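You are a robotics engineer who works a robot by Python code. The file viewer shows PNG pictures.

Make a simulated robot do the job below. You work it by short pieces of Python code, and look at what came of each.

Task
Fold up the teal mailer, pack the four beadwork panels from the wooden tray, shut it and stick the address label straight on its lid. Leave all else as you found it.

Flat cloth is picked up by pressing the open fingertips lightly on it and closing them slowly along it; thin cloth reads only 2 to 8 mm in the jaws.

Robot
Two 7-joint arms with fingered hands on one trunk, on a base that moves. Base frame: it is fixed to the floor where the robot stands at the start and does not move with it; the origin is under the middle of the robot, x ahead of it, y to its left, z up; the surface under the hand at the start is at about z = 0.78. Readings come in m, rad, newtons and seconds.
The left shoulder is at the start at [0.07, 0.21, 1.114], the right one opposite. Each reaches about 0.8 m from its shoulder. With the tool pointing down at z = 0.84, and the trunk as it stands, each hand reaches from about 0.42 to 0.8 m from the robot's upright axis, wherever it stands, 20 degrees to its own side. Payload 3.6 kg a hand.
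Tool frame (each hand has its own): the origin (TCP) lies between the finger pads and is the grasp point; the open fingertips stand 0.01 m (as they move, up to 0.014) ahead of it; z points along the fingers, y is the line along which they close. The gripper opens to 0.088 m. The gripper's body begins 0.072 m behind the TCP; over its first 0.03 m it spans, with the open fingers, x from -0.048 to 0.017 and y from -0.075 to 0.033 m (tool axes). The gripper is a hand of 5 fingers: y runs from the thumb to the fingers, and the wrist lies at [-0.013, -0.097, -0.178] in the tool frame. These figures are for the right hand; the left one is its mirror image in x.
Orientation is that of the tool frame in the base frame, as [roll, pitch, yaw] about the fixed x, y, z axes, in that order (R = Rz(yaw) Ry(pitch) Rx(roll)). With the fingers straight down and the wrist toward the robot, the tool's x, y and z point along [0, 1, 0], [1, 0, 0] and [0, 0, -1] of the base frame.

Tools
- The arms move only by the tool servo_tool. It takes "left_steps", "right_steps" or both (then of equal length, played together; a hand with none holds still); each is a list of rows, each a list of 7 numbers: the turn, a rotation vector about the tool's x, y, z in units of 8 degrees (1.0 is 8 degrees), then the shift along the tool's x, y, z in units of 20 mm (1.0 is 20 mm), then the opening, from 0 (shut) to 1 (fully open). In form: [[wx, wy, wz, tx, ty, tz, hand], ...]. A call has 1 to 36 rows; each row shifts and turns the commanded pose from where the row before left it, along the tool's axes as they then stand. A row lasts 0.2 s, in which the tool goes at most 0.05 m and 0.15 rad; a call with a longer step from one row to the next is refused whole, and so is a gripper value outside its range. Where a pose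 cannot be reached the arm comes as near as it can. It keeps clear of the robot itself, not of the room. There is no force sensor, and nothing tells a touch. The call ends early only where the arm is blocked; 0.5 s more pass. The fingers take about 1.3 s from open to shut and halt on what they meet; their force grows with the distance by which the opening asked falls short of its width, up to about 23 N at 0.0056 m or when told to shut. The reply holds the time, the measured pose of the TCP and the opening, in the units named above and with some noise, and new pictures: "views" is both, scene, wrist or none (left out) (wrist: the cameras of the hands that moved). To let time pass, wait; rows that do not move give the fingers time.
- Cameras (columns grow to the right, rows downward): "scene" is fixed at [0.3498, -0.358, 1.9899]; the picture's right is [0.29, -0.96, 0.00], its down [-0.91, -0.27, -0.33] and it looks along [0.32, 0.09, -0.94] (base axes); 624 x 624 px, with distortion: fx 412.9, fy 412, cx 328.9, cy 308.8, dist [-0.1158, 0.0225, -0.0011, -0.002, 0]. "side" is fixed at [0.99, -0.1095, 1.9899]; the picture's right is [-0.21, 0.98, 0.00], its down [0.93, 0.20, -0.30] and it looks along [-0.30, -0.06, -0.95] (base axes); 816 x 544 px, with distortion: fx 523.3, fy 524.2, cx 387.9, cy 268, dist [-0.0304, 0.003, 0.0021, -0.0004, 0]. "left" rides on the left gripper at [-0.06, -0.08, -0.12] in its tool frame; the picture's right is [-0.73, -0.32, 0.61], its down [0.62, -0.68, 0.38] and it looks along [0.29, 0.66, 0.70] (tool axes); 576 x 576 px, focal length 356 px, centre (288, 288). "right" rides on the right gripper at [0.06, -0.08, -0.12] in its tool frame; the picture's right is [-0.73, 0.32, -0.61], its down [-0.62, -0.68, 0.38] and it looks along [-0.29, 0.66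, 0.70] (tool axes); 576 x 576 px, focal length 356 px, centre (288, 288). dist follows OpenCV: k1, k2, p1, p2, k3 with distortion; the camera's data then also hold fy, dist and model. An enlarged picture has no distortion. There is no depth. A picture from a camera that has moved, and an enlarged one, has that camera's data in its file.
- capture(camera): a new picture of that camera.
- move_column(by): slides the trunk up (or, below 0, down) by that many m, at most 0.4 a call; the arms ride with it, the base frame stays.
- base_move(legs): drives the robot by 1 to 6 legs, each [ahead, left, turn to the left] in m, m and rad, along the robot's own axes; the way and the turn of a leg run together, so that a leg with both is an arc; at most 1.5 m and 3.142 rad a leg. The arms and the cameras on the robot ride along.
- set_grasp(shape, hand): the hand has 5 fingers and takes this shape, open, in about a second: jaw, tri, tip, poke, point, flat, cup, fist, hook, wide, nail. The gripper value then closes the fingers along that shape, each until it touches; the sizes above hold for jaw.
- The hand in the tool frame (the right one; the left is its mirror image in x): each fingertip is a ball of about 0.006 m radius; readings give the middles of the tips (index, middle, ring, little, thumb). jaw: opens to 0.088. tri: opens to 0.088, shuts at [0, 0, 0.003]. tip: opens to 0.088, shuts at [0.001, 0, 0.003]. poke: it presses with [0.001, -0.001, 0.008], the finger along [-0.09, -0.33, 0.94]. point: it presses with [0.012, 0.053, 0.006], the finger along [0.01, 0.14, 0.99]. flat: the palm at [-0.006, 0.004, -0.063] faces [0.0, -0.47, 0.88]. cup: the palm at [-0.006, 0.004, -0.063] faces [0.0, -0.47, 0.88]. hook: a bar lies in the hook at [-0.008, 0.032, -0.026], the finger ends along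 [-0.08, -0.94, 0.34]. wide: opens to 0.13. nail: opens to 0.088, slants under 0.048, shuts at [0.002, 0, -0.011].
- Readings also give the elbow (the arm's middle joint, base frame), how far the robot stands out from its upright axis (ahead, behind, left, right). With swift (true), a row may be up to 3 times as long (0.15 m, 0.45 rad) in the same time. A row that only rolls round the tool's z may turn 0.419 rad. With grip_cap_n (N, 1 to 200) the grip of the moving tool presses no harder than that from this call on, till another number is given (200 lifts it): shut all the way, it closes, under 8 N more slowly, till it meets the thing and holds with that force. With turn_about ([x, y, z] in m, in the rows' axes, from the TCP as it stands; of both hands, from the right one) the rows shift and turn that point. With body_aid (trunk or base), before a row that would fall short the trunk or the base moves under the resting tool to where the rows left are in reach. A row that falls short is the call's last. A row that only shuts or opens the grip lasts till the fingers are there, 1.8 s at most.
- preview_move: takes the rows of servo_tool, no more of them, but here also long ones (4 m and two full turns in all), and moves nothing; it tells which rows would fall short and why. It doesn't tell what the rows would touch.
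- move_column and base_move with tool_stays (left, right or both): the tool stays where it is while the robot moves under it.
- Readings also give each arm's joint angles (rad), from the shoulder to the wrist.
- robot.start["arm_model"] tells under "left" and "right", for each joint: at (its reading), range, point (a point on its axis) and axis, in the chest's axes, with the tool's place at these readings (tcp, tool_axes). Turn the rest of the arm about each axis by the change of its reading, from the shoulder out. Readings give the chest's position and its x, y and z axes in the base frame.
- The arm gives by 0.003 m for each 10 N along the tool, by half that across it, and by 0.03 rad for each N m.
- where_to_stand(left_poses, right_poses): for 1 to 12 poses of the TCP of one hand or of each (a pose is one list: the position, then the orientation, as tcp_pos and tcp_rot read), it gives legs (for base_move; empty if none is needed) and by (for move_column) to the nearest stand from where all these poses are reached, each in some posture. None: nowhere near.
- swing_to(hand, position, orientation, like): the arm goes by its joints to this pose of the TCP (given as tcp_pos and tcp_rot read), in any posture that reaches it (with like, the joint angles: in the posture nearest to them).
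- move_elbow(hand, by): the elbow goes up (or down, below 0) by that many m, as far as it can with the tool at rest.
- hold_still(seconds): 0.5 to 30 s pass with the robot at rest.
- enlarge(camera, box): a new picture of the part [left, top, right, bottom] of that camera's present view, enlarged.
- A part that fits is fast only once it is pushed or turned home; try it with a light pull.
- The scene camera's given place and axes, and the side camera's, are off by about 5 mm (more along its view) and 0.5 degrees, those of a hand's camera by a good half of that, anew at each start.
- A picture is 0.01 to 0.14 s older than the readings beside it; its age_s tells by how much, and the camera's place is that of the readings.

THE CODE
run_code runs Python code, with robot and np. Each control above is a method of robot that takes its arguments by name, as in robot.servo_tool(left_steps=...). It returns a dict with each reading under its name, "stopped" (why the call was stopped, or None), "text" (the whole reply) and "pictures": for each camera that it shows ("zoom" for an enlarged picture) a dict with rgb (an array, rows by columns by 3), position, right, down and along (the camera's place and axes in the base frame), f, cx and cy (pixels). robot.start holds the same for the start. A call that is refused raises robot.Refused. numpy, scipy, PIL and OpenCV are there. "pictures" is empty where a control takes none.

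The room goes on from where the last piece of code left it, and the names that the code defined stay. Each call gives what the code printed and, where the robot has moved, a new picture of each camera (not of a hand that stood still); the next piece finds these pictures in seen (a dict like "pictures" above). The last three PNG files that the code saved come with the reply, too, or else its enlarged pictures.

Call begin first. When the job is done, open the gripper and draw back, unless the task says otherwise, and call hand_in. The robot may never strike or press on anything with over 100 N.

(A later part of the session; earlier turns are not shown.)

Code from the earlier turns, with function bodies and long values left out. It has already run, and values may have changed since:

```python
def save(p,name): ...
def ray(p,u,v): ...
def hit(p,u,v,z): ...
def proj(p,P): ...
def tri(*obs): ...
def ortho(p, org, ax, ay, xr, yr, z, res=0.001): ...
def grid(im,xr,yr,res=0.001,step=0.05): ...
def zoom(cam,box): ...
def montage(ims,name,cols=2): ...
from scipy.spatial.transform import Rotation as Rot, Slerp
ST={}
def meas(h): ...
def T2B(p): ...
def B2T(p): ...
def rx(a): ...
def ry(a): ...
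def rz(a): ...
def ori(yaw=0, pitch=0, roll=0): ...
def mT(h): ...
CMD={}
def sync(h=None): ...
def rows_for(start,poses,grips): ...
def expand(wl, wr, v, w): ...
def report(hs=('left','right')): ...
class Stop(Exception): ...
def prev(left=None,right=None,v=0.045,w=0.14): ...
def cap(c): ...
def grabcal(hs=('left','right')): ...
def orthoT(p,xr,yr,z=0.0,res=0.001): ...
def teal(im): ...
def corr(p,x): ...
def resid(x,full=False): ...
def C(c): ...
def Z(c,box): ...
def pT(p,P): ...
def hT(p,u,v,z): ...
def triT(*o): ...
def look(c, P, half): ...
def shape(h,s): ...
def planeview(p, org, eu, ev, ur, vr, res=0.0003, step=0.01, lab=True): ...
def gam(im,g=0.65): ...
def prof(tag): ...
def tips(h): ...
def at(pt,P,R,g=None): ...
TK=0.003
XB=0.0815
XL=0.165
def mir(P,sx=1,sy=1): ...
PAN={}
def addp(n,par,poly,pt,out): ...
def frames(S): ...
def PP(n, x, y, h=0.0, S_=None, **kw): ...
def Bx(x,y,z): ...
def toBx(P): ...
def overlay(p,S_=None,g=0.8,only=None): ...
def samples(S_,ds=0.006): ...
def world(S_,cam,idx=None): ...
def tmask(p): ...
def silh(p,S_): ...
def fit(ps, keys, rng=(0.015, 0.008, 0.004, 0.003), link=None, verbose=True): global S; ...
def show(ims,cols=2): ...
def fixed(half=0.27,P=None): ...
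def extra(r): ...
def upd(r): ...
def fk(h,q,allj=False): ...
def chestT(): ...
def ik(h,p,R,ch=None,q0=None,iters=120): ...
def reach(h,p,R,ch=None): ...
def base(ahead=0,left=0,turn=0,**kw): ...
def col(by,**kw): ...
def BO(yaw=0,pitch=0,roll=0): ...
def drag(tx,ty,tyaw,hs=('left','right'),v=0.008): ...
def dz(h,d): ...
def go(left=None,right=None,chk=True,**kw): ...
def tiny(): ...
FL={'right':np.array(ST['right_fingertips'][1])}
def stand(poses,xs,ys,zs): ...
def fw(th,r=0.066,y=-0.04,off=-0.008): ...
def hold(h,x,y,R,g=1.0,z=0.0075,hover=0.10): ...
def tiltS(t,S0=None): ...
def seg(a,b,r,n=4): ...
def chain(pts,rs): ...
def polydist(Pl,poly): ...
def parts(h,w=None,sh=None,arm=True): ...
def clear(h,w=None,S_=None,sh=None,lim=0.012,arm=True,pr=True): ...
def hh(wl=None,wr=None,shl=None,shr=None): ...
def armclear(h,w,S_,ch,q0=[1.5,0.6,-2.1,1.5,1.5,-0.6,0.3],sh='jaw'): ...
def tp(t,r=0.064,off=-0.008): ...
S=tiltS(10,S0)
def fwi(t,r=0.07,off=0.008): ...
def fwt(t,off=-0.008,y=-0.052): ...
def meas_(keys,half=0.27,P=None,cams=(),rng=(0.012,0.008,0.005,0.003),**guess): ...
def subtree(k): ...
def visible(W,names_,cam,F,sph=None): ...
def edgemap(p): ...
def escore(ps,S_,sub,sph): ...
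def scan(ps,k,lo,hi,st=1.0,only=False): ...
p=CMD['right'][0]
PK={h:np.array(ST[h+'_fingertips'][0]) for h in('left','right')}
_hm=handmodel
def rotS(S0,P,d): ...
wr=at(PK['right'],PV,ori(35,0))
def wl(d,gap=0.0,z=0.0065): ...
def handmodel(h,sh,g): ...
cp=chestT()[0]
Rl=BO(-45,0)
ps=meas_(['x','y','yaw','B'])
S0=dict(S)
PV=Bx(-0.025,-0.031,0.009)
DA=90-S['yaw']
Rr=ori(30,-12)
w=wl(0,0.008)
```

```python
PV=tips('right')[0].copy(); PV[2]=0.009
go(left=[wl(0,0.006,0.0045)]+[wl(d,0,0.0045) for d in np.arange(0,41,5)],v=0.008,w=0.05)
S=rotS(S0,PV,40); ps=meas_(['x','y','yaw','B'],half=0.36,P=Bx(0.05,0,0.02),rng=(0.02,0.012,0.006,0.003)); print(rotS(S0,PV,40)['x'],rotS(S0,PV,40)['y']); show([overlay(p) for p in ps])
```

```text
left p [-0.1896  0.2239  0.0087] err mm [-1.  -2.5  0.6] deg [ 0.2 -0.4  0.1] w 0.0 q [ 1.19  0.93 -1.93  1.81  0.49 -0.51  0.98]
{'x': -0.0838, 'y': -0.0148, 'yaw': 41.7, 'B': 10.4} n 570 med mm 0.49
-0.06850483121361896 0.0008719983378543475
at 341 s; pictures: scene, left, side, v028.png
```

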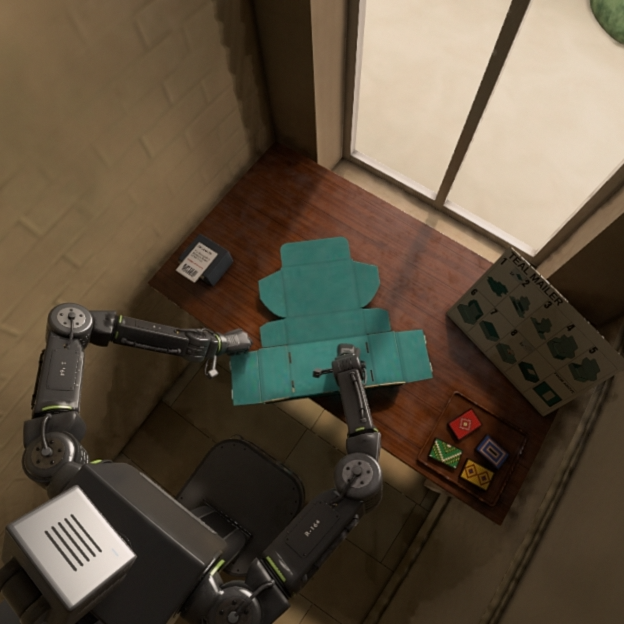

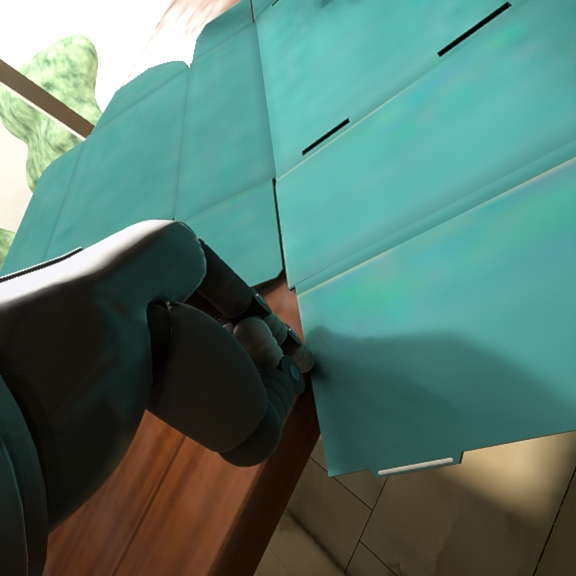

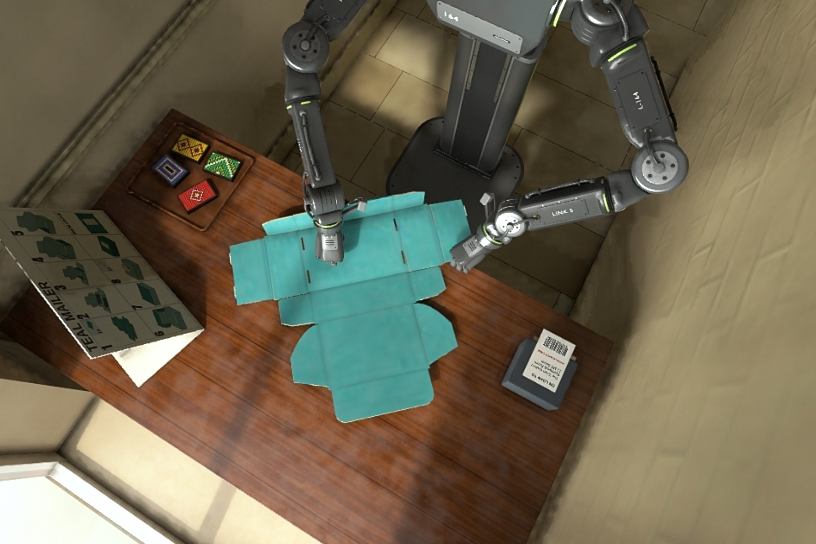

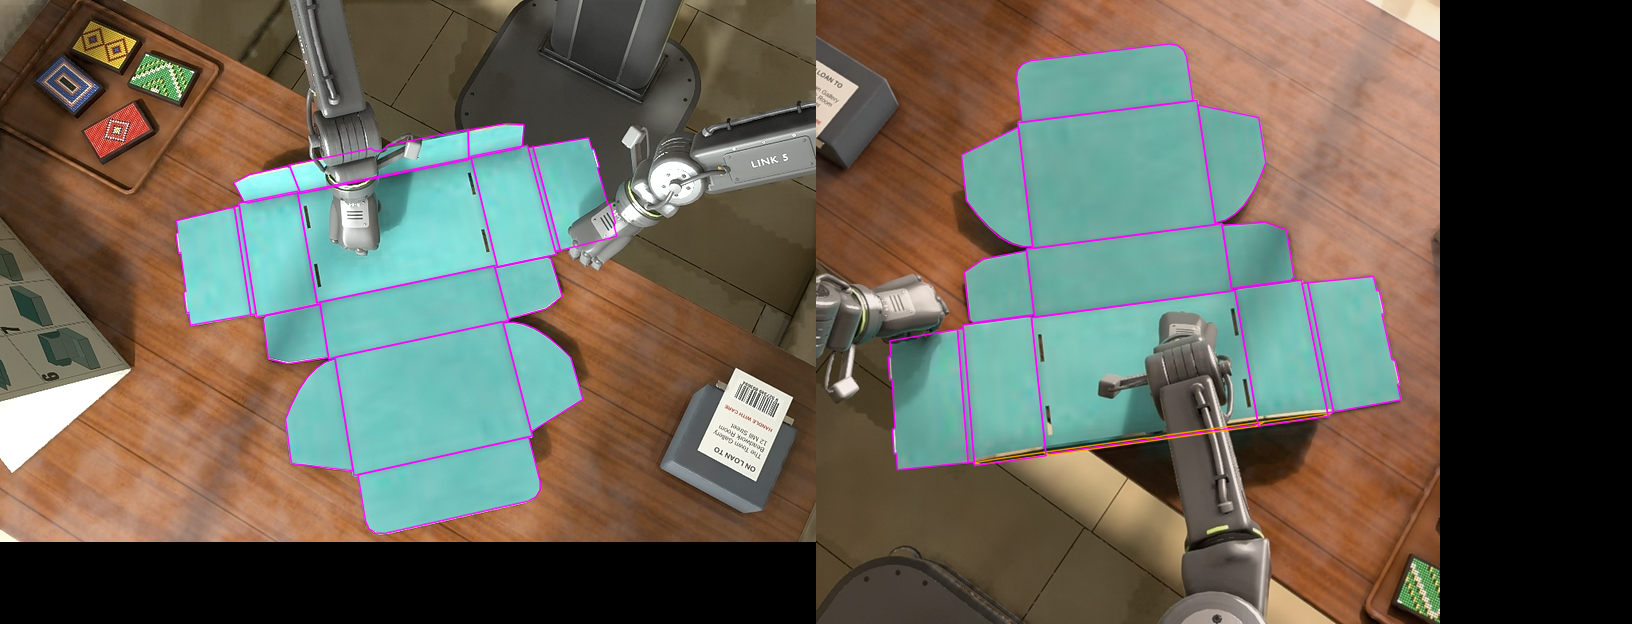

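```python
go(right=[dz('right',-0.002)],quiet=True)
S0=dict(S); PV=tips('right')[0].copy(); print(toBx(PV),toBx(tips('left')[0]))
def wl(d,gap=0.0,z=0.003): 
    Sx=rotS(S0,PV,d); P=PP('iL',0.0783+0.0058+gap,0.24,S_=Sx); P[2]=z; return at(PK['left'],P,ori(np.interp(Sx['yaw'],[42,90],[-32,-50]),0))
go(left=[wl(0,0,0.0045),wl(5,0,0.0045)]+[wl(d) for d in np.arange(10,41,5)],v=0.008,w=0.05)
S=rotS(S0,PV,38); ps=meas_(['x','y','yaw','B'],half=0.36,P=Bx(0.05,0,0.02),rng=(0.02,0.012,0.006,0.003))
S0=dict(S); PV=tips('right')[0].copy(); d=90.5-S['yaw']
go(left=[wl(d*k/3) for k in (1,2,3)],v=0.006,w=0.05)
S=rotS(S0,PV,d); ps=meas_(['x','y','yaw','B'],half=0.36,P=Bx(0.05,0,0.02),rng=(0.02,0.012,0.006,0.003)); show([overlay(p) for p in ps])
```

```text
[ 0.0013 -0.0334  0.0081] [0.0774 0.2468 0.0066]
left p [-0.3175  0.0821  0.0057] err mm [-0.  -2.1 -0.9] deg [0.2 0.1 0.2] w 0.0 q [ 1.01  0.71 -1.9   2.1   0.21 -0.86  1.09]
{'x': -0.0981, 'y': -0.0536, 'yaw': 72.5, 'B': 10.0} n 585 med mm 0.80
left p [-0.3307  0.0181  0.0039] err mm [ 0.2 -2.2 -2.7] deg [ 0.3 -0.1  0.3] w 0.0 q [ 1.    0.51 -1.9   2.04  0.22 -0.95  1.12]
{'x': -0.0919, 'y': -0.062, 'yaw': 87.8, 'B': 10.9} n 56 med mm 1.70
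at 353 s; pictures: scene, left, side, v029.png
```

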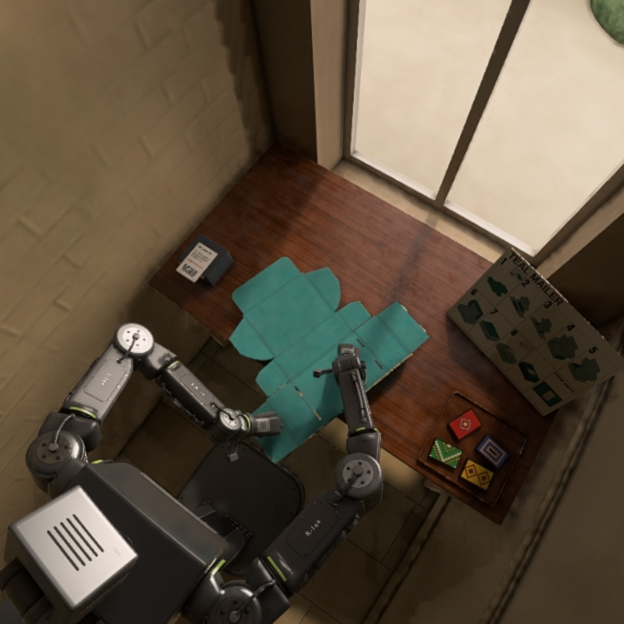

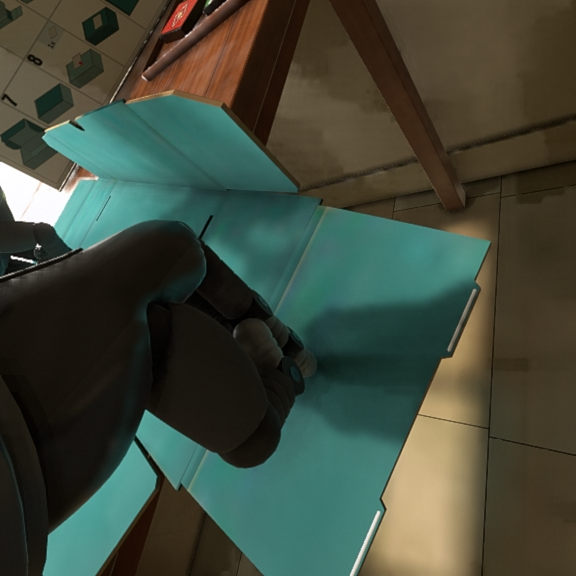

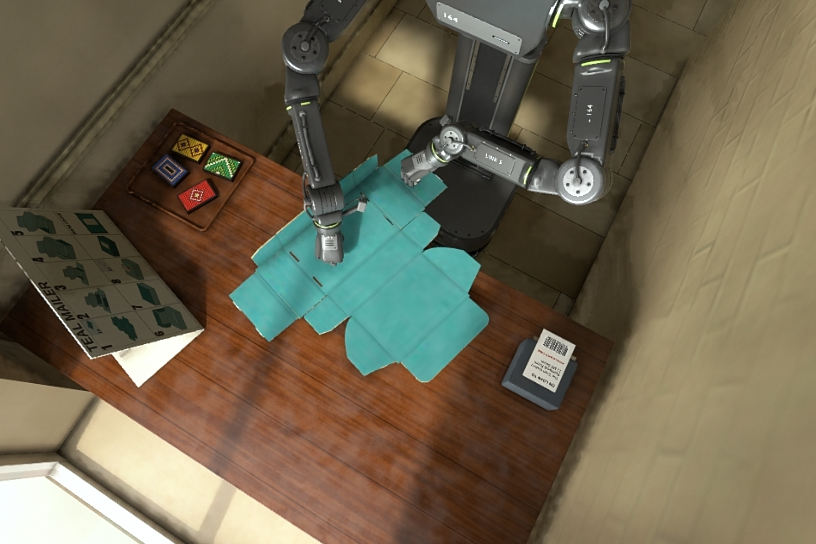

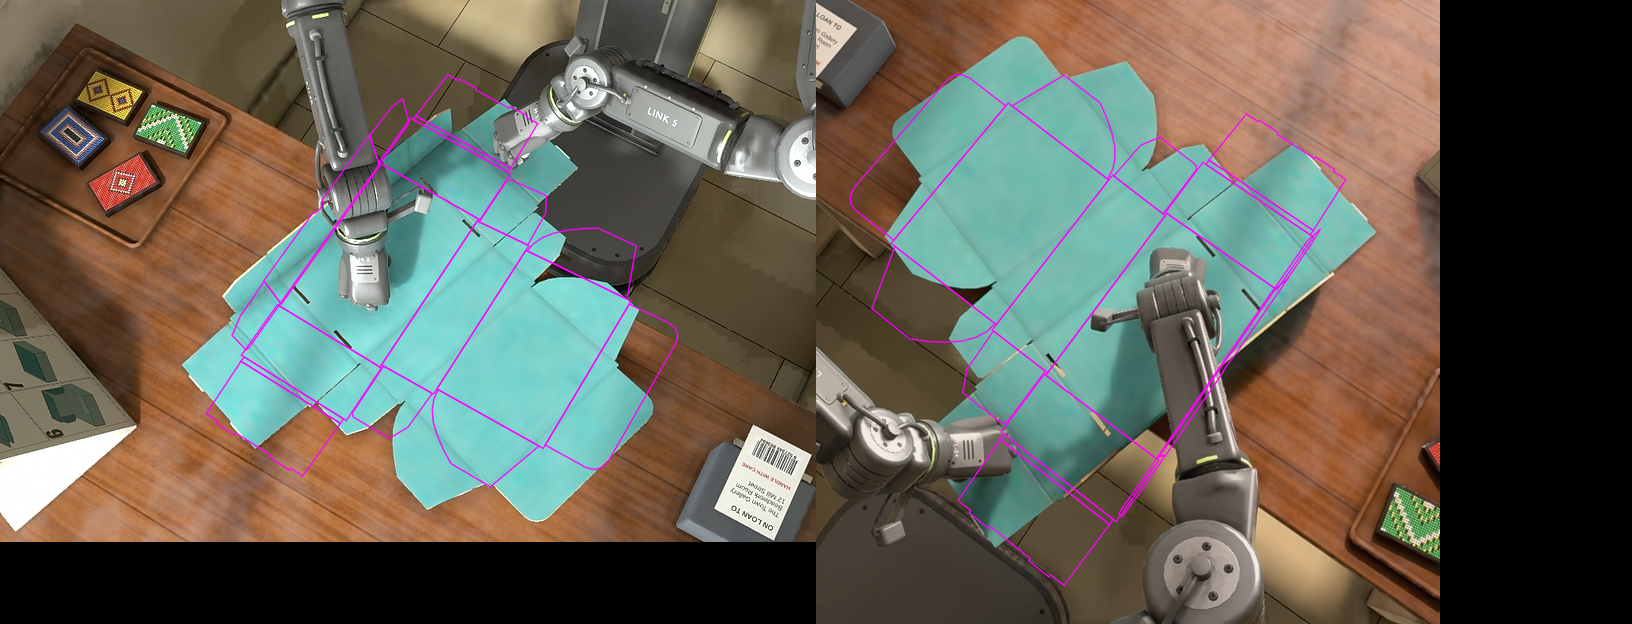

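```python
print(toBx(tips('left')[0]))
go(left=[dz('left',0.03)],v=0.008)
S.update(x=-0.0981,y=-0.0536,yaw=72.5); ps=meas_(['x','y','yaw','B','lid'],half=0.36,P=Bx(0.05,0,0.02),cams=['left'])
for k in ('oL','bL'): scan(ps,k,-10,10)
scan(ps,'F',70,95)
show([overlay(p) for p in ps])
```

```text
[0.0713 0.2458 0.0028]
left p [-0.3317  0.0172  0.0356] err mm [-0.8 -3.1 -1. ] deg [ 0.3 -0.2  0.2] w 0.0 q [ 1.05  0.52 -1.88  2.12  0.29 -1.01  1.1 ]
{'x': -0.0984, 'y': -0.053, 'yaw': 72.5, 'B': 13.4, 'lid': -5.3} n 663 med mm 0.98
oL=-5.0(0.18/0.14) bL=2.0(0.21/0.19) F=87.0(0.26/0.13)
at 354 s; pictures: scene, left, side, v030.png
```

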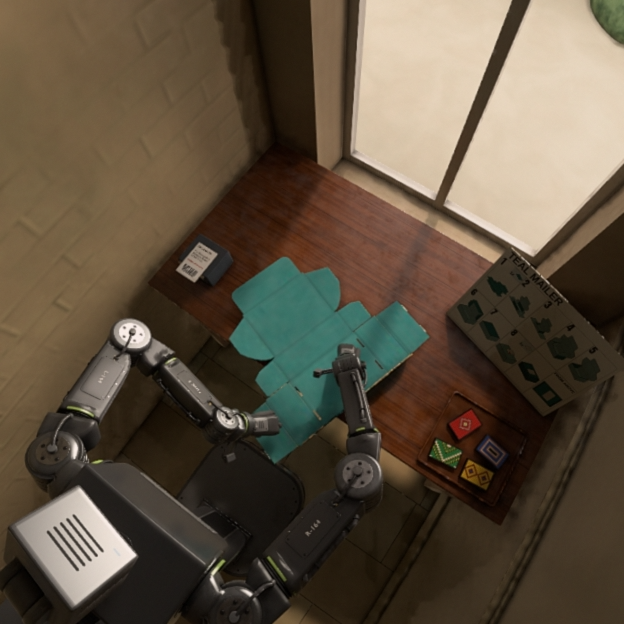

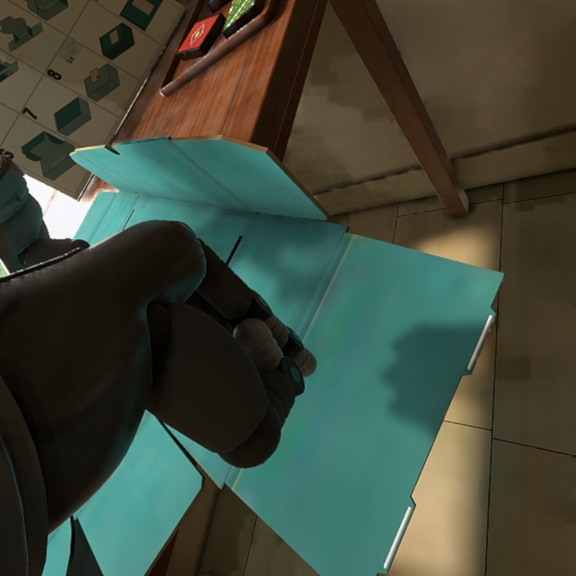

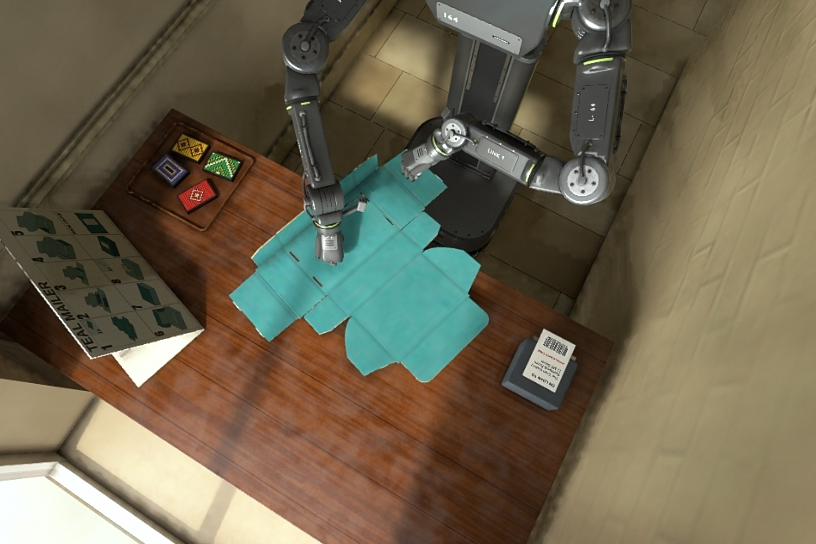

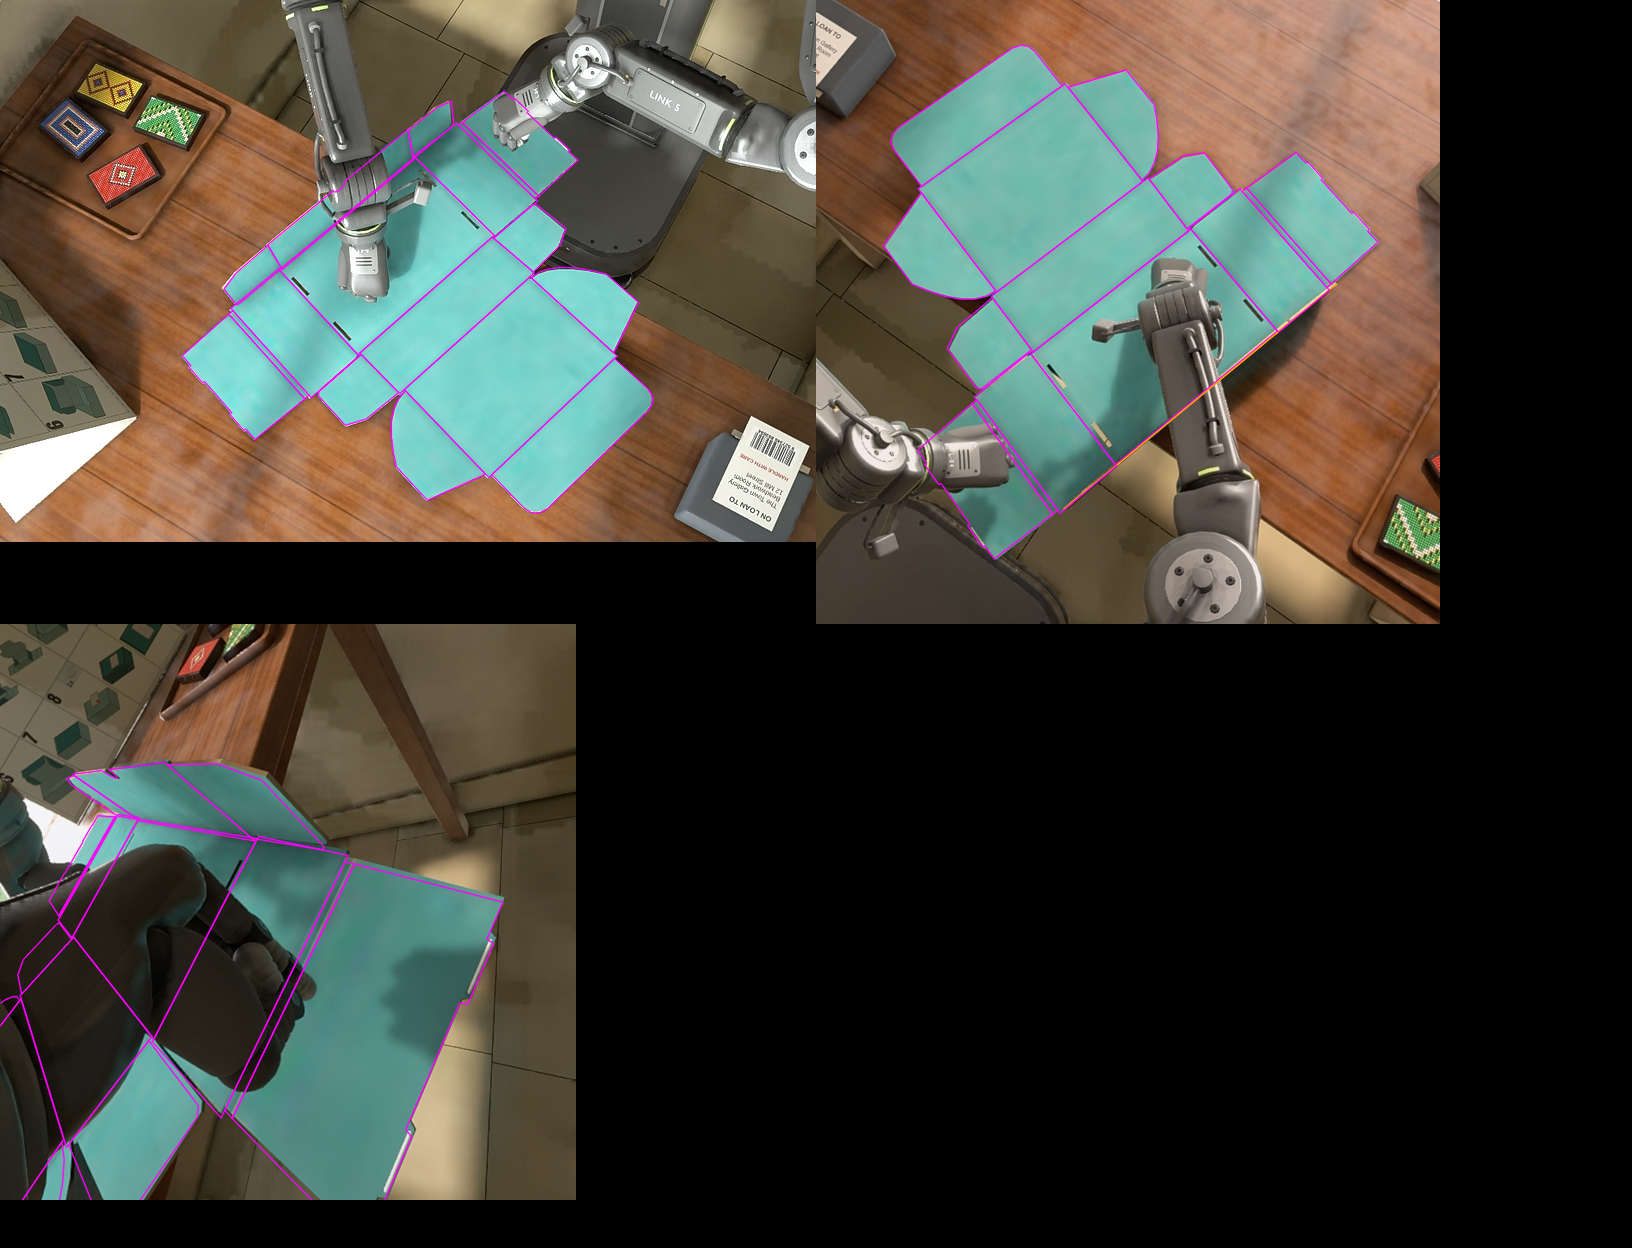

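```python
S.update(oL=-3,bL=0,B=11,lid=-1,F=86)
S0=dict(S); PV=tips('right')[0].copy(); print(toBx(PV))
def wl(d,gap=0.0,z=-0.010): 
    Sx=rotS(S0,PV,d); P=PP('iL',0.0783+0.0075+gap,0.245,S_=Sx); P[2]=z; return at(PK['left'],P,ori(-50,0))
w=wl(0,0.014); clear('left',w,arm=False,lim=0.015)
go(left=[(w[0]+[0,0,0.045],w[1]),w],v=0.012); 
go(left=[wl(d) for d in (0,5,10,15,20)],v=0.006)
S=rotS(S0,PV,17); ps=meas_(['x','y','yaw','B'],half=0.36,P=Bx(0.05,0,0.02),rng=(0.025,0.012,0.006,0.003)); show([overlay(p) for p in ps]); print(PP('B',0.155,0.11))
```

```text
[ 0.0227 -0.0274  0.0094]
left f3/eBL:9 f0/iL:11 f2/eBL:11
left p [-0.2998  0.1166 -0.0077] err mm [ 0.2 -1.  -1.3] deg [ 0.3 -0.1  0.3] w 0.0 q [ 1.05  0.79 -1.95  2.04  0.25 -0.68  1.01]
left p [-0.338   0.012  -0.0088] err mm [ 0.3 -1.3 -2.4] deg [ 0.3 -0.1  0.3] w 0.0 q [ 0.93  0.49 -1.88  2.    0.19 -0.96  1.1 ]
{'x': -0.0843, 'y': -0.0661, 'yaw': 91.4, 'B': 10.8} n 530 med mm 0.64
[-0.198   0.0849  0.0152]
at 362 s; pictures: scene, right, left, side, v031.png
```

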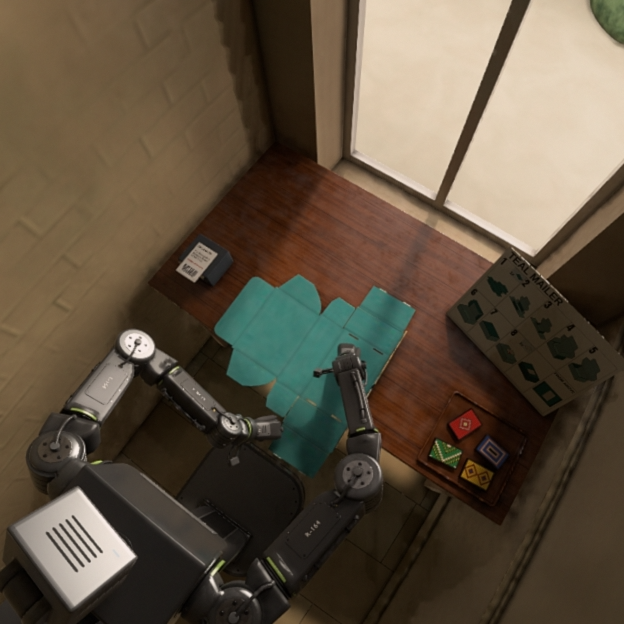

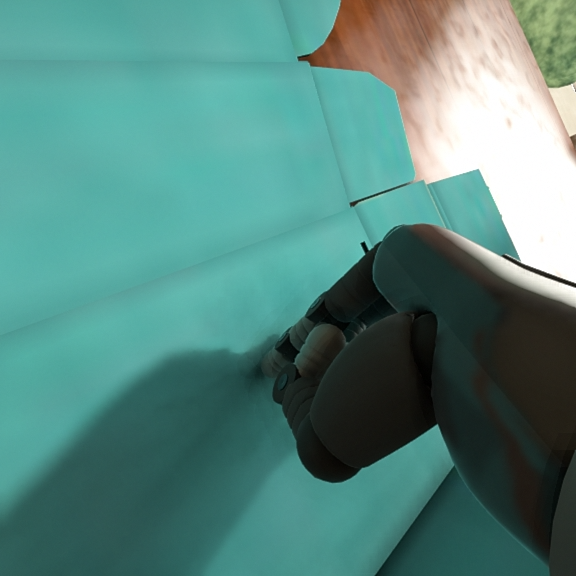

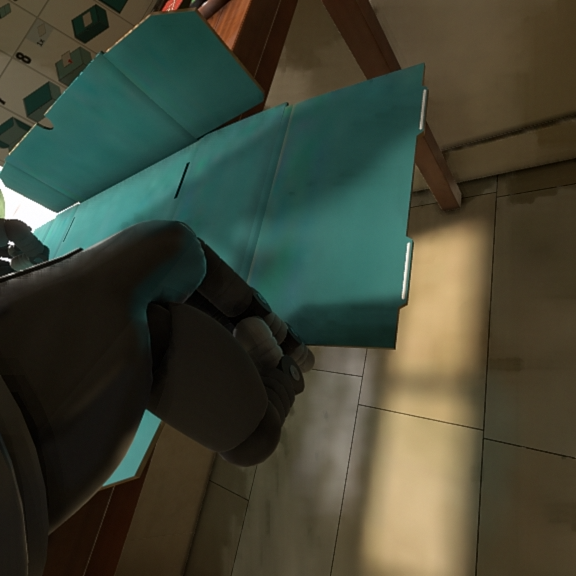

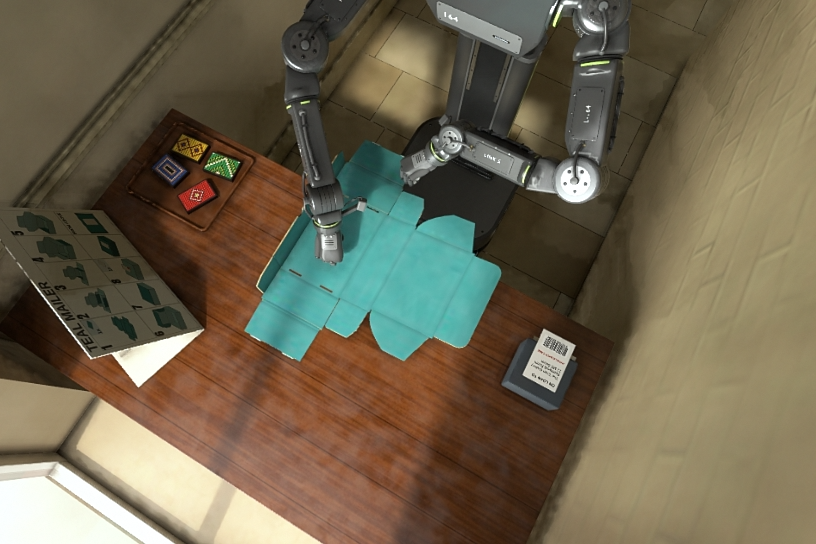

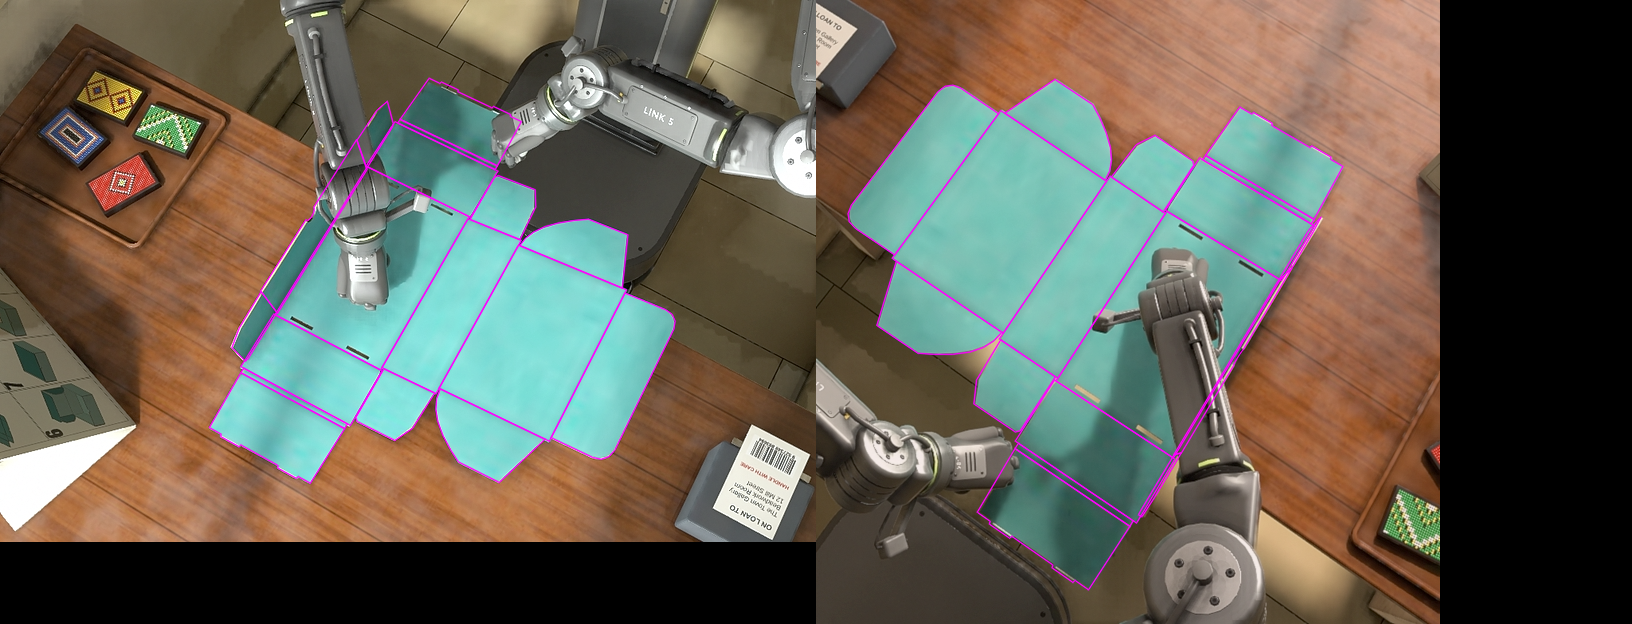

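```python
def minclear(h,w,S_,sh,skip=(),table=True,pans=None):
    M=parts(h,w,sh,arm=False); F=frames(S_); V=np.concatenate(list(M.values())); K=np.concatenate([[k]*len(v) for k,v in M.items()]); best=(1,None,None)
    for n in (pans or PAN):
        R,t=F[n]; d=polydist((V[:,:3]-t)@R,PAN[n]['poly'])-V[:,3]
        for k,nn in skip:
            if nn==n: d[K==k]=1
        i=d.argmin()
        if d[i]<best[0]: best=(d[i],K[i],n)
    if table:
        dx=np.maximum(-0.193-V[:,0],0); dzv=np.maximum(np.maximum(V[:,2],-0.04-V[:,2]),0); d=np.hypot(dx,dzv)-V[:,3]
        for k,nn in skip:
            if nn=='table': d[K==k]=1
        i=d.argmin()
        if d[i]<best[0]: best=(d[i],K[i],'table')
    return best
res=[]
sk=[(k,n) for k in('f0','f1','f2') for n in('base','table','oL')]
for yaw in (-15,-5,5,15):
  for pit in (0,10,20):
    for xb in (-0.04,-0.03,-0.02,-0.01):
        w=at(FL['right'],Bx(xb,0.088,0.009),ori(yaw,pit),1.0)
        c=min(minclear('right',w,{**S,'B':b,'lid':l},'flat',sk) for b,l in((11,0),(120,10),(138,0),(138,18)))
        res.append((round(c[0]*1000),yaw,pit,xb,c[1:]))
res.sort(reverse=True); print(res[:8])
def bw(b,r=0.072,y=0.106,off=-0.0078): return PP('B',XB+r,y,off,B=b)
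for b in (8,15,25,40,60,80,100,120,137):
    res=[]
    for yaw in (-15,-30,-45,-60,-75):
      for pit in (10,25,40,55,65):
        for rl in (0,):
            w=at(FL['left'],bw(b),ori(yaw,pit),1.0); c=minclear('left',w,{**S,'B':b},'flat',[('f1','B'),('f1','table'),('f1','eBL'),('f1','lid')])
            res.append((round(c[0]*1000),yaw,pit,c[1],c[2]))
    res.sort(reverse=True); print(b,[(a,y,p,str(k),n) for a,y,p,k,n in res[:5]])
```

```text
[(6, 15, 10, -0.01, (np.str_('f3'), 'base')), (6, 5, 10, -0.02, (np.str_('f3'), 'base')), (6, 5, 10, -0.03, (np.str_('f3'), 'base')), (6, -5, 10, -0.03, (np.str_('f3'), 'base')), (4, 5, 10, -0.01, (np.str_('th'), 'eBL')), (2, 15, 10, -0.02, (np.str_('palm'), 'eFL')), (2, -5, 10, -0.04, (np.str_('f3'), 'eFL')), (1, -15, 20, -0.03, (np.str_('f3'), 'oL'))]
8 [(-2, -15, 40, 'f2', 'table'), (-4, -15, 65, 'f2', 'table'), (-4, -15, 55, 'f2', 'table'), (-4, -30, 40, 'f2', 'table'), (-6, -30, 65, 'f2', 'table')]
15 [(1, -15, 65, 'f0', 'B'), (-1, -15, 55, 'f0', 'B'), (-1, -30, 55, 'f3', 'table'), (-2, -30, 40, 'f0', 'eBL'), (-3, -15, 40, 'f0', 'B')]
25 [(1, -60, 40, 'f0', 'eBL'), (1, -75, 25, 'f0', 'eBL'), (0, -45, 55, 'f3', 'table'), (-2, -15, 65, 'f0', 'B'), (-2, -30, 65, 'f3', 'table')]
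40 [(4, -75, 40, 'f0', 'eBL'), (2, -75, 25, 'f0', 'eBL'), (1, -60, 65, 'f3', 'table'), (1, -60, 55, 'f0', 'eBL'), (0, -60, 40, 'f0', 'eBL')]
60 [(4, -75, 40, 'f0', 'eBL'), (3, -75, 25, 'f0', 'eBL'), (1, -75, 10, 'f0', 'eBL'), (0, -60, 65, 'f0', 'eBL'), (0, -60, 55, 'f0', 'eBL')]
80 [(4, -75, 40, 'f0', 'eBL'), (4, -75, 25, 'f0', 'eBL'), (3, -75, 10, 'f0', 'eBL'), (1, -75, 55, 'palm', 'table'), (-1, -60, 55, 'f0', 'eBL')]
100 [(4, -75, 40, 'f0', 'eBL'), (4, -75, 25, 'f0', 'eBL'), (4, -75, 10, 'f0', 'eBL'), (2, -75, 55, 'palm', 'table'), (-1, -60, 40, 'f0', 'eBL')]
120 [(5, -75, 10, 'f0', 'eBL'), (4, -75, 25, 'f0', 'eBL'), (3, -75, 40, 'f0', 'eBL'), (0, -60, 10, 'f0', 'eBL'), (-1, -60, 25, 'f0', 'eBL')]
137 [(5, -75, 10, 'f0', 'eBL'), (4, -75, 25, 'f0', 'eBL'), (2, -75, 40, 'f0', 'eBL'), (1, -60, 10, 'f0', 'eBL'), (0, -60, 25, 'f0', 'eBL')]
at 362 s; pictures: none, as the robot has not moved
```

```python
def oriH(yaw,pit,tw):
    # twist about the flat hand's long axis
    ax=np.array([0,0.755,0.656]); return ori(yaw,pit)@Rot.from_rotvec(ax*np.radians(tw)).as_matrix()
HM=handmodel('left','flat',1.0); HV=np.concatenate(list(HM.values())); HK=np.concatenate([[k]*len(v) for k,v in HM.items()])
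def place(b,R,r,y):
    Sx={**S,'B':b,'lid':0}; F=frames(Sx); Rb,tb=F['B']; p,_,_=at(FL['left'],PP('B',XB+r,y,-0.0078,S_=Sx),R)
    for _ in range(2):
        V=(p+HV[:,:3]@R.T-tb)@Rb; ins=(V[:,0]>XB)&(V[:,0]<XL+0.01)&(np.abs(V[:,1])<0.118)
        if not ins.any(): return None
        gap=(-V[:,2]-HV[:,3]-TK/2); i=np.nonzero(ins)[0][gap[ins].argmin()]; p=p+Rb[:,2]*gap[i]
    c=minclear('left',(p,R,1.0),Sx,'flat',pans=['eBL','dL','oL','iL','base']); 
    dl=(polydist(V,PAN['lid']['poly'])-HV[:,3]).min()
    return p,min(c[0],dl+0.002),c[1:],HK[i],V[i,:2]
for b in (11,18,25,35,50,70,95,120,137):
    res=[]
    for yaw in (-25,-40,-55):
      for pit in ((35,45,55,65) if b<40 else (10,25,40)):
        for tw in (-15,0,15,30):
          for y in (0.112,0.10,0.09):
            o=place(b,oriH(yaw,pit,tw),0.074,y)
            if o is not None: res.append((round(o[1]*1000,1),yaw,pit,tw,y,str(o[2][0]),o[2][1],str(o[3]),tuple(np.round(o[4],3).tolist())))
    res.sort(reverse=True); print(b,res[:3]); print('   ',[r for r in res if r[1]==-40 and r[3]==0][:2])
```

```text
11 [(np.float64(3.5), -25, 65, 15, 0.112, 'f1', 'eBL', 'f1', (0.156, 0.112)), (np.float64(2.4), -25, 55, 15, 0.112, 'f2', 'dL', 'f1', (0.156, 0.112)), (np.float64(1.7), -55, 45, 30, 0.112, 'f1', 'table', 'f2', (0.173, 0.102))]
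    [(np.float64(-1.1), -40, 45, 0, 0.112, 'f3', 'table', 'f1', (0.156, 0.112)), (np.float64(-1.2), -40, 35, 0, 0.112, 'f0', 'eBL', 'f1', (0.156, 0.112))]
18 [(np.float64(4.5), -40, 45, 15, 0.09, 'f0', 'table', 'f1', (0.156, 0.09)), (np.float64(4.3), -55, 45, 15, 0.1, 'f0', 'eBL', 'f1', (0.156, 0.1)), (np.float64(4.3), -55, 45, 15, 0.09, 'f0', 'table', 'f1', (0.156, 0.09))]
    [(np.float64(1.3), -40, 35, 0, 0.09, 'f3', 'table', 'f0', (0.147, 0.109)), (np.float64(-0.8), -40, 45, 0, 0.112, 'f0', 'eBL', 'f1', (0.156, 0.112))]
25 [(np.float64(6.5), -25, 55, 15, 0.09, 'f0', 'eBL', 'f1', (0.156, 0.09)), (np.float64(6.5), -40, 55, 15, 0.09, 'f3', 'table', 'f1', (0.156, 0.09)), (np.float64(6.3), -25, 65, 30, 0.1, 'f0', 'table', 'f1', (0.156, 0.1))]
    [(np.float64(4.6), -40, 45, 0, 0.09, 'f0', 'eBL', 'f0', (0.147, 0.109)), (np.float64(3.2), -40, 35, 0, 0.09, 'f0', 'eBL', 'f0', (0.148, 0.109))]
35 [(np.float64(7.0), -25, 55, 15, 0.09, 'f0', 'eBL', 'f0', (0.14, 0.104)), (np.float64(6.7), -25, 65, 15, 0.09, 'f0', 'eBL', 'f0', (0.139, 0.103)), (np.float64(6.5), -25, 65, 30, 0.1, 'f0', 'eBL', 'f1', (0.156, 0.1))]
    [(np.float64(6.0), -40, 55, 0, 0.09, 'f0', 'eBL', 'f0', (0.146, 0.109)), (np.float64(5.3), -40, 45, 0, 0.09, 'f0', 'eBL', 'f0', (0.147, 0.109))]
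50 [(np.float64(6.5), -40, 40, 30, 0.09, 'f0', 'eBL', 'f1', (0.156, 0.09)), (np.float64(6.5), -55, 40, 30, 0.09, 'f0', 'eBL', 'f1', (0.156, 0.09)), (np.float64(6.5), -55, 40, 15, 0.09, 'f0', 'eBL', 'f1', (0.156, 0.09))]
    [(np.float64(5.5), -40, 40, 0, 0.09, 'f0', 'eBL', 'f0', (0.149, 0.109)), (np.float64(4.5), -40, 25, 0, 0.09, 'f0', 'eBL', 'f0', (0.151, 0.109))]
70 [(np.float64(7.2), -40, 40, 30, 0.09, 'f0', 'eBL', 'f0', (0.144, 0.107)), (np.float64(6.5), -25, 40, 30, 0.09, 'f0', 'eBL', 'f0', (0.142, 0.105)), (np.float64(6.5), -55, 40, 30, 0.09, 'f0', 'eBL', 'f1', (0.156, 0.09))]
    [(np.float64(5.9), -40, 40, 0, 0.09, 'f0', 'eBL', 'f0', (0.152, 0.109)), (np.float64(5.6), -40, 25, 0, 0.09, 'f0', 'eBL', 'f0', (0.154, 0.109))]
95 [(np.float64(7.3), -40, 40, 30, 0.09, 'f0', 'eBL', 'f0', (0.146, 0.107)), (np.float64(7.1), -55, 40, 30, 0.09, 'f0', 'eBL', 'f0', (0.145, 0.108)), (np.float64(6.4), -40, 40, 15, 0.09, 'f0', 'eBL', 'f0', (0.15, 0.108))]
    [(np.float64(5.1), -40, 40, 0, 0.09, 'th', 'eBL', 'f0', (0.155, 0.109)), (np.float64(5.1), -40, 25, 0, 0.09, 'f0', 'dL', 'f0', (0.157, 0.109))]
120 [(np.float64(7.1), -55, 40, 30, 0.09, 'f0', 'eBL', 'f0', (0.147, 0.108)), (np.float64(6.3), -40, 25, 30, 0.09, 'f0', 'eBL', 'f0', (0.151, 0.109)), (np.float64(5.9), -40, 25, 15, 0.09, 'f0', 'eBL', 'f0', (0.156, 0.109))]
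    [(np.float64(2.9), -40, 25, 0, 0.09, 'f0', 'dL', 'f0', (0.161, 0.109)), (np.float64(1.9), -40, 10, 0, 0.09, 'f0', 'dL', 'f0', (0.163, 0.109))]
137 [(np.float64(5.9), -55, 25, 30, 0.09, 'f0', 'eBL', 'f0', (0.15, 0.109)), (np.float64(5.3), -40, 10, 30, 0.09, 'f0', 'eBL', 'f0', (0.155, 0.11)), (np.float64(5.2), -55, 10, 30, 0.09, 'f0', 'eBL', 'f0', (0.151, 0.11))]
    [(np.float64(2.0), -40, 25, 0, 0.09, 'f0', 'dL', 'f0', (0.162, 0.109)), (np.float64(1.4), -40, 10, 0, 0.09, 'f0', 'dL', 'f0', (0.164, 0.109))]
at 362 s; pictures: none, as the robot has not moved
```

```python
KB=np.array([(11,-30,52,15,0.112),(18,-38,47,15,0.098),(25,-40,47,15,0.09),(50,-42,38,20,0.09),(95,-48,30,20,0.09),(137,-55,15,22,0.09)])
def bpose(b,r=0.072):
    yaw,pit,tw,y=[np.interp(b,KB[:,0],KB[:,i]) for i in (1,2,3,4)]; R=oriH(yaw+S['yaw']-91.4,pit,tw); o=place(b,R,r,y); return (o[0],R,1.0)
wh=at(FL['right'],Bx(-0.025,0.086,0.009),ori(5,8),1.0)
p=CMD['left'][0]
go(left=[(p+[0,0.015,0],),(p+[0,0.03,0.04],),([-0.30,0.20,0.10],ori(-40,10))],quiet=True)
def pathik(h,ws,ch,q0):
    q=q0; o=[]
    for w in ws:
        q,e,m,el=ik(h,w[0],w[1],ch,q,iters=50); o.append((-e*10 if e>0.002 else m,el,q))
    return o
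ws=[bpose(b) for b in (11,25,50,95,137)]
for x in (-0.68,-0.72,-0.76):
  for y in (-0.04,0.02):
    for z in (0.30,0.36,0.42):
        ch=(np.array([x,y,z]),np.eye(3)); o=pathik('left',ws,ch,[0.2,0.5,-0.9,1.7,-1.0,-0.6,1.2]); r_=pathik('right',[wh],ch,[1.4,0.6,-1.9,1.8,0.5,-0.9,1.2])
        print(x,y,z,np.round([a[0] for a in o],2),np.round(o[0][1],2),np.round(o[-1][1],2),round(r_[0][0],2))
```

```text
-0.68 -0.04 0.3 [0.62 0.62 0.43 0.34 0.39] [-0.6   0.39  0.09] [-0.42  0.4   0.26] 0.0
-0.68 -0.04 0.36 [0.7  0.53 0.61 0.49 0.5 ] [-0.56  0.38  0.14] [-0.41  0.39  0.3 ] 0.01
-0.68 -0.04 0.42 [0.54 0.41 0.79 0.67 0.6 ] [-0.54  0.35  0.18] [-0.4   0.37  0.33] 0.12
-0.68 0.02 0.3 [0.62 0.59 0.41 0.34 0.42] [-0.6   0.41  0.05] [-0.39  0.42  0.22] 0.05
-0.68 0.02 0.36 [0.8  0.78 0.59 0.49 0.53] [-0.57  0.4   0.11] [-0.39  0.41  0.26] 0.12
-0.68 0.02 0.42 [0.61 0.58 0.8  0.67 0.68] [-0.54  0.38  0.16] [-0.39  0.4   0.3 ] 0.23
-0.72 -0.04 0.3 [0.72 0.58 0.55 0.48 0.53] [-0.61  0.38  0.08] [-0.43  0.38  0.29] 0.08
-0.72 -0.04 0.36 [0.64 0.44 0.73 0.62 0.48] [-0.58  0.37  0.14] [-0.42  0.37  0.32] 0.11
-0.72 -0.04 0.42 [0.47 0.31 0.67 0.8  0.5 ] [-0.55  0.34  0.18] [-0.42  0.35  0.34] 0.21
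-0.72 0.02 0.3 [0.72 0.71 0.53 0.48 0.57] [-0.62  0.39  0.04] [-0.41  0.41  0.25] 0.15
-0.72 0.02 0.36 [0.83 0.67 0.71 0.62 0.66] [-0.58  0.39  0.11] [-0.4   0.4   0.29] 0.21
-0.72 0.02 0.42 [0.61 0.48 0.93 0.8  0.61] [-0.55  0.37  0.16] [-0.4   0.38  0.32] 0.31
-0.76 -0.04 0.3 [0.76 0.46 0.69 0.63 0.29] [-0.62  0.37  0.08] [-0.44  0.35  0.33] 0.16
-0.76 -0.04 0.36 [0.56 0.33 0.77 0.77 0.34] [-0.58  0.36  0.14] [-0.44  0.34  0.34] 0.21
-0.76 -0.04 0.42 [0.38 0.19 0.51 0.95 0.42] [-0.56  0.32  0.19] [-0.44  0.33  0.36] 0.31
-0.76 0.02 0.3 [0.84 0.85 0.67 0.64 0.54] [-0.63  0.38  0.04] [-0.42  0.38  0.29] 0.24
-0.76 0.02 0.36 [0.74 0.54 0.85 0.77 0.5 ] [-0.59  0.38  0.11] [-0.42  0.37  0.32] 0.3
-0.76 0.02 0.42 [0.52 0.35 0.83 0.93 0.49] [-0.56  0.35  0.17] [-0.42  0.35  0.34] 0.4
at 365 s; pictures: scene, left, side
```

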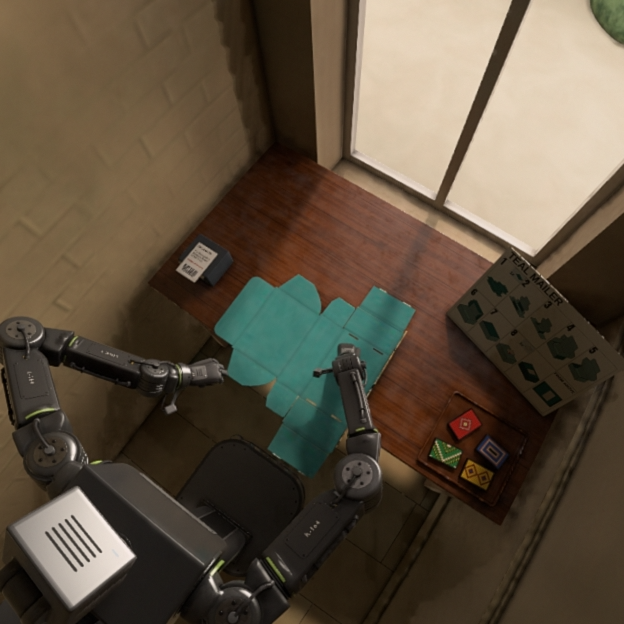

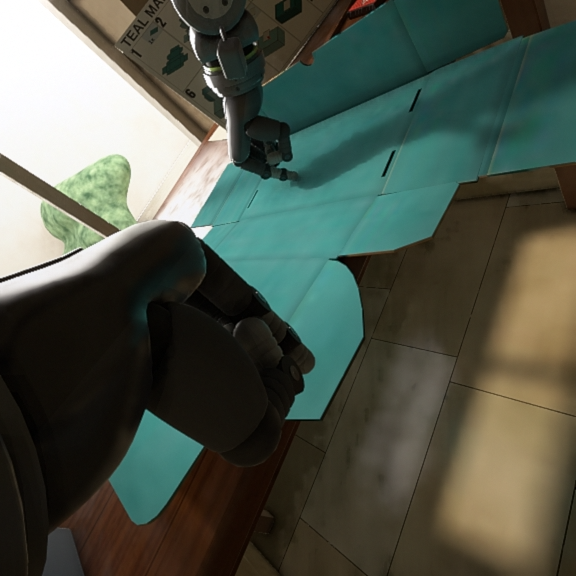

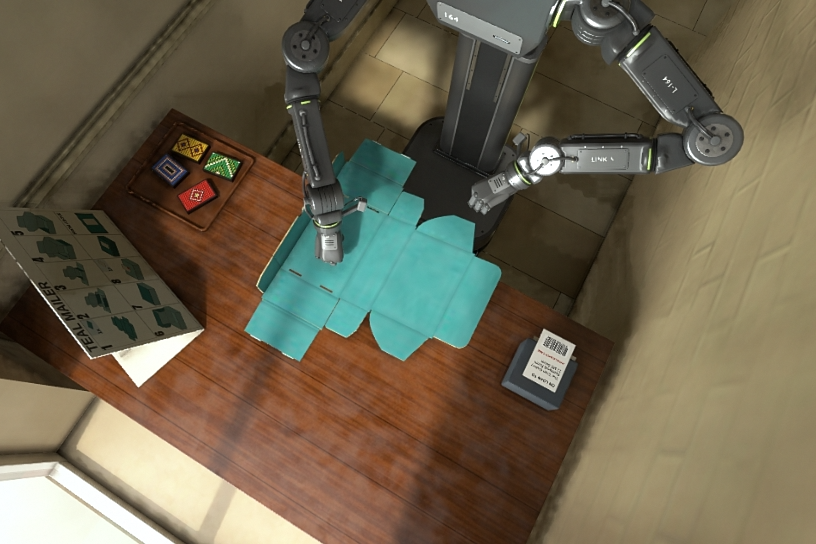

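```python
Sx=tiltS(12); w=(CMD['right'][0]+[0,0.01,0.02],CMD['right'][1]); clear('right',w,Sx,arm=False,lim=0.02)
go(right=[w,(CMD['right'][0]+[0,0.02,0.16],ori(15,0))],v=0.012,quiet=True)
cp=chestT()[0]; base(-0.76-cp[0],0.02-cp[1]); col(0.41-chestT()[0][2])
shape('left','flat'); shape('right','flat'); upd(robot.hold_still(seconds=1)); print(ST['right_fingertips'],ST['left_fingertips'])
wh=at(FL['right'],Bx(-0.02,0.086,0.009),ori(5,8),1.0)
for z,t in ((0.12,12),(0.05,12),(0.022,12),(0.01,6),(0,0)): clear('right',(wh[0]+[0,0,z],wh[1]),tiltS(t),arm=False)
print(mT('right')[0],mT('left')[0],wh[0])
```

```text
right f0/base:6
[] None chest [-0.7582  0.0227  0.4343]
[] None chest [-0.7587  0.0216  0.4113]
left flat 0.0 [[-0.0078, 0.0789, -0.0178], [0.0096, 0.0833, -0.0109], [0.0266, 0.0736, -0.0117], [0.0454, 0.0552, -0.0232], [-0.0372, 0.0462, -0.0388]]
right flat 0.0 [[0.0071, 0.0765, -0.0148], [-0.0095, 0.0829, -0.01], [-0.027, 0.0752, -0.0127], [-0.0465, 0.055, -0.023], [0.0369, 0.0446, -0.0381]]
[[0.0109, 0.0786, -0.019], [-0.0097, 0.0898, -0.0173], [-0.0271, 0.0826, -0.0194], [-0.0461, 0.0641, -0.0303], [0.0338, 0.0472, -0.0385]] [[-0.0091, 0.0778, -0.0174], [0.0091, 0.0889, -0.0161], [0.0277, 0.0828, -0.0196], [0.0459, 0.0618, -0.0283], [-0.0329, 0.0465, -0.0391]]
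right f3/F:12
right palm/eFL:2 f3/F:7 f3/eFL:7
right f2/base:-1 f3/base:-1 f1/base:0 f3/oL:4 palm/eFL:6 f0/base:7 f3/F:11 f3/eFL:11
right f1/base:-1 f2/base:0 f3/base:2 f0/base:5 f3/oL:6
right f1/base:0 f0/base:3 f1/table:3 f2/base:3 f2/table:6 f3/base:7 f3/oL:10
[-0.1539 -0.0399  0.1447] [-0.393   0.179   0.0746] [-0.2557 -0.0868 -0.0194]
at 375 s; pictures: scene, right, left, side
```

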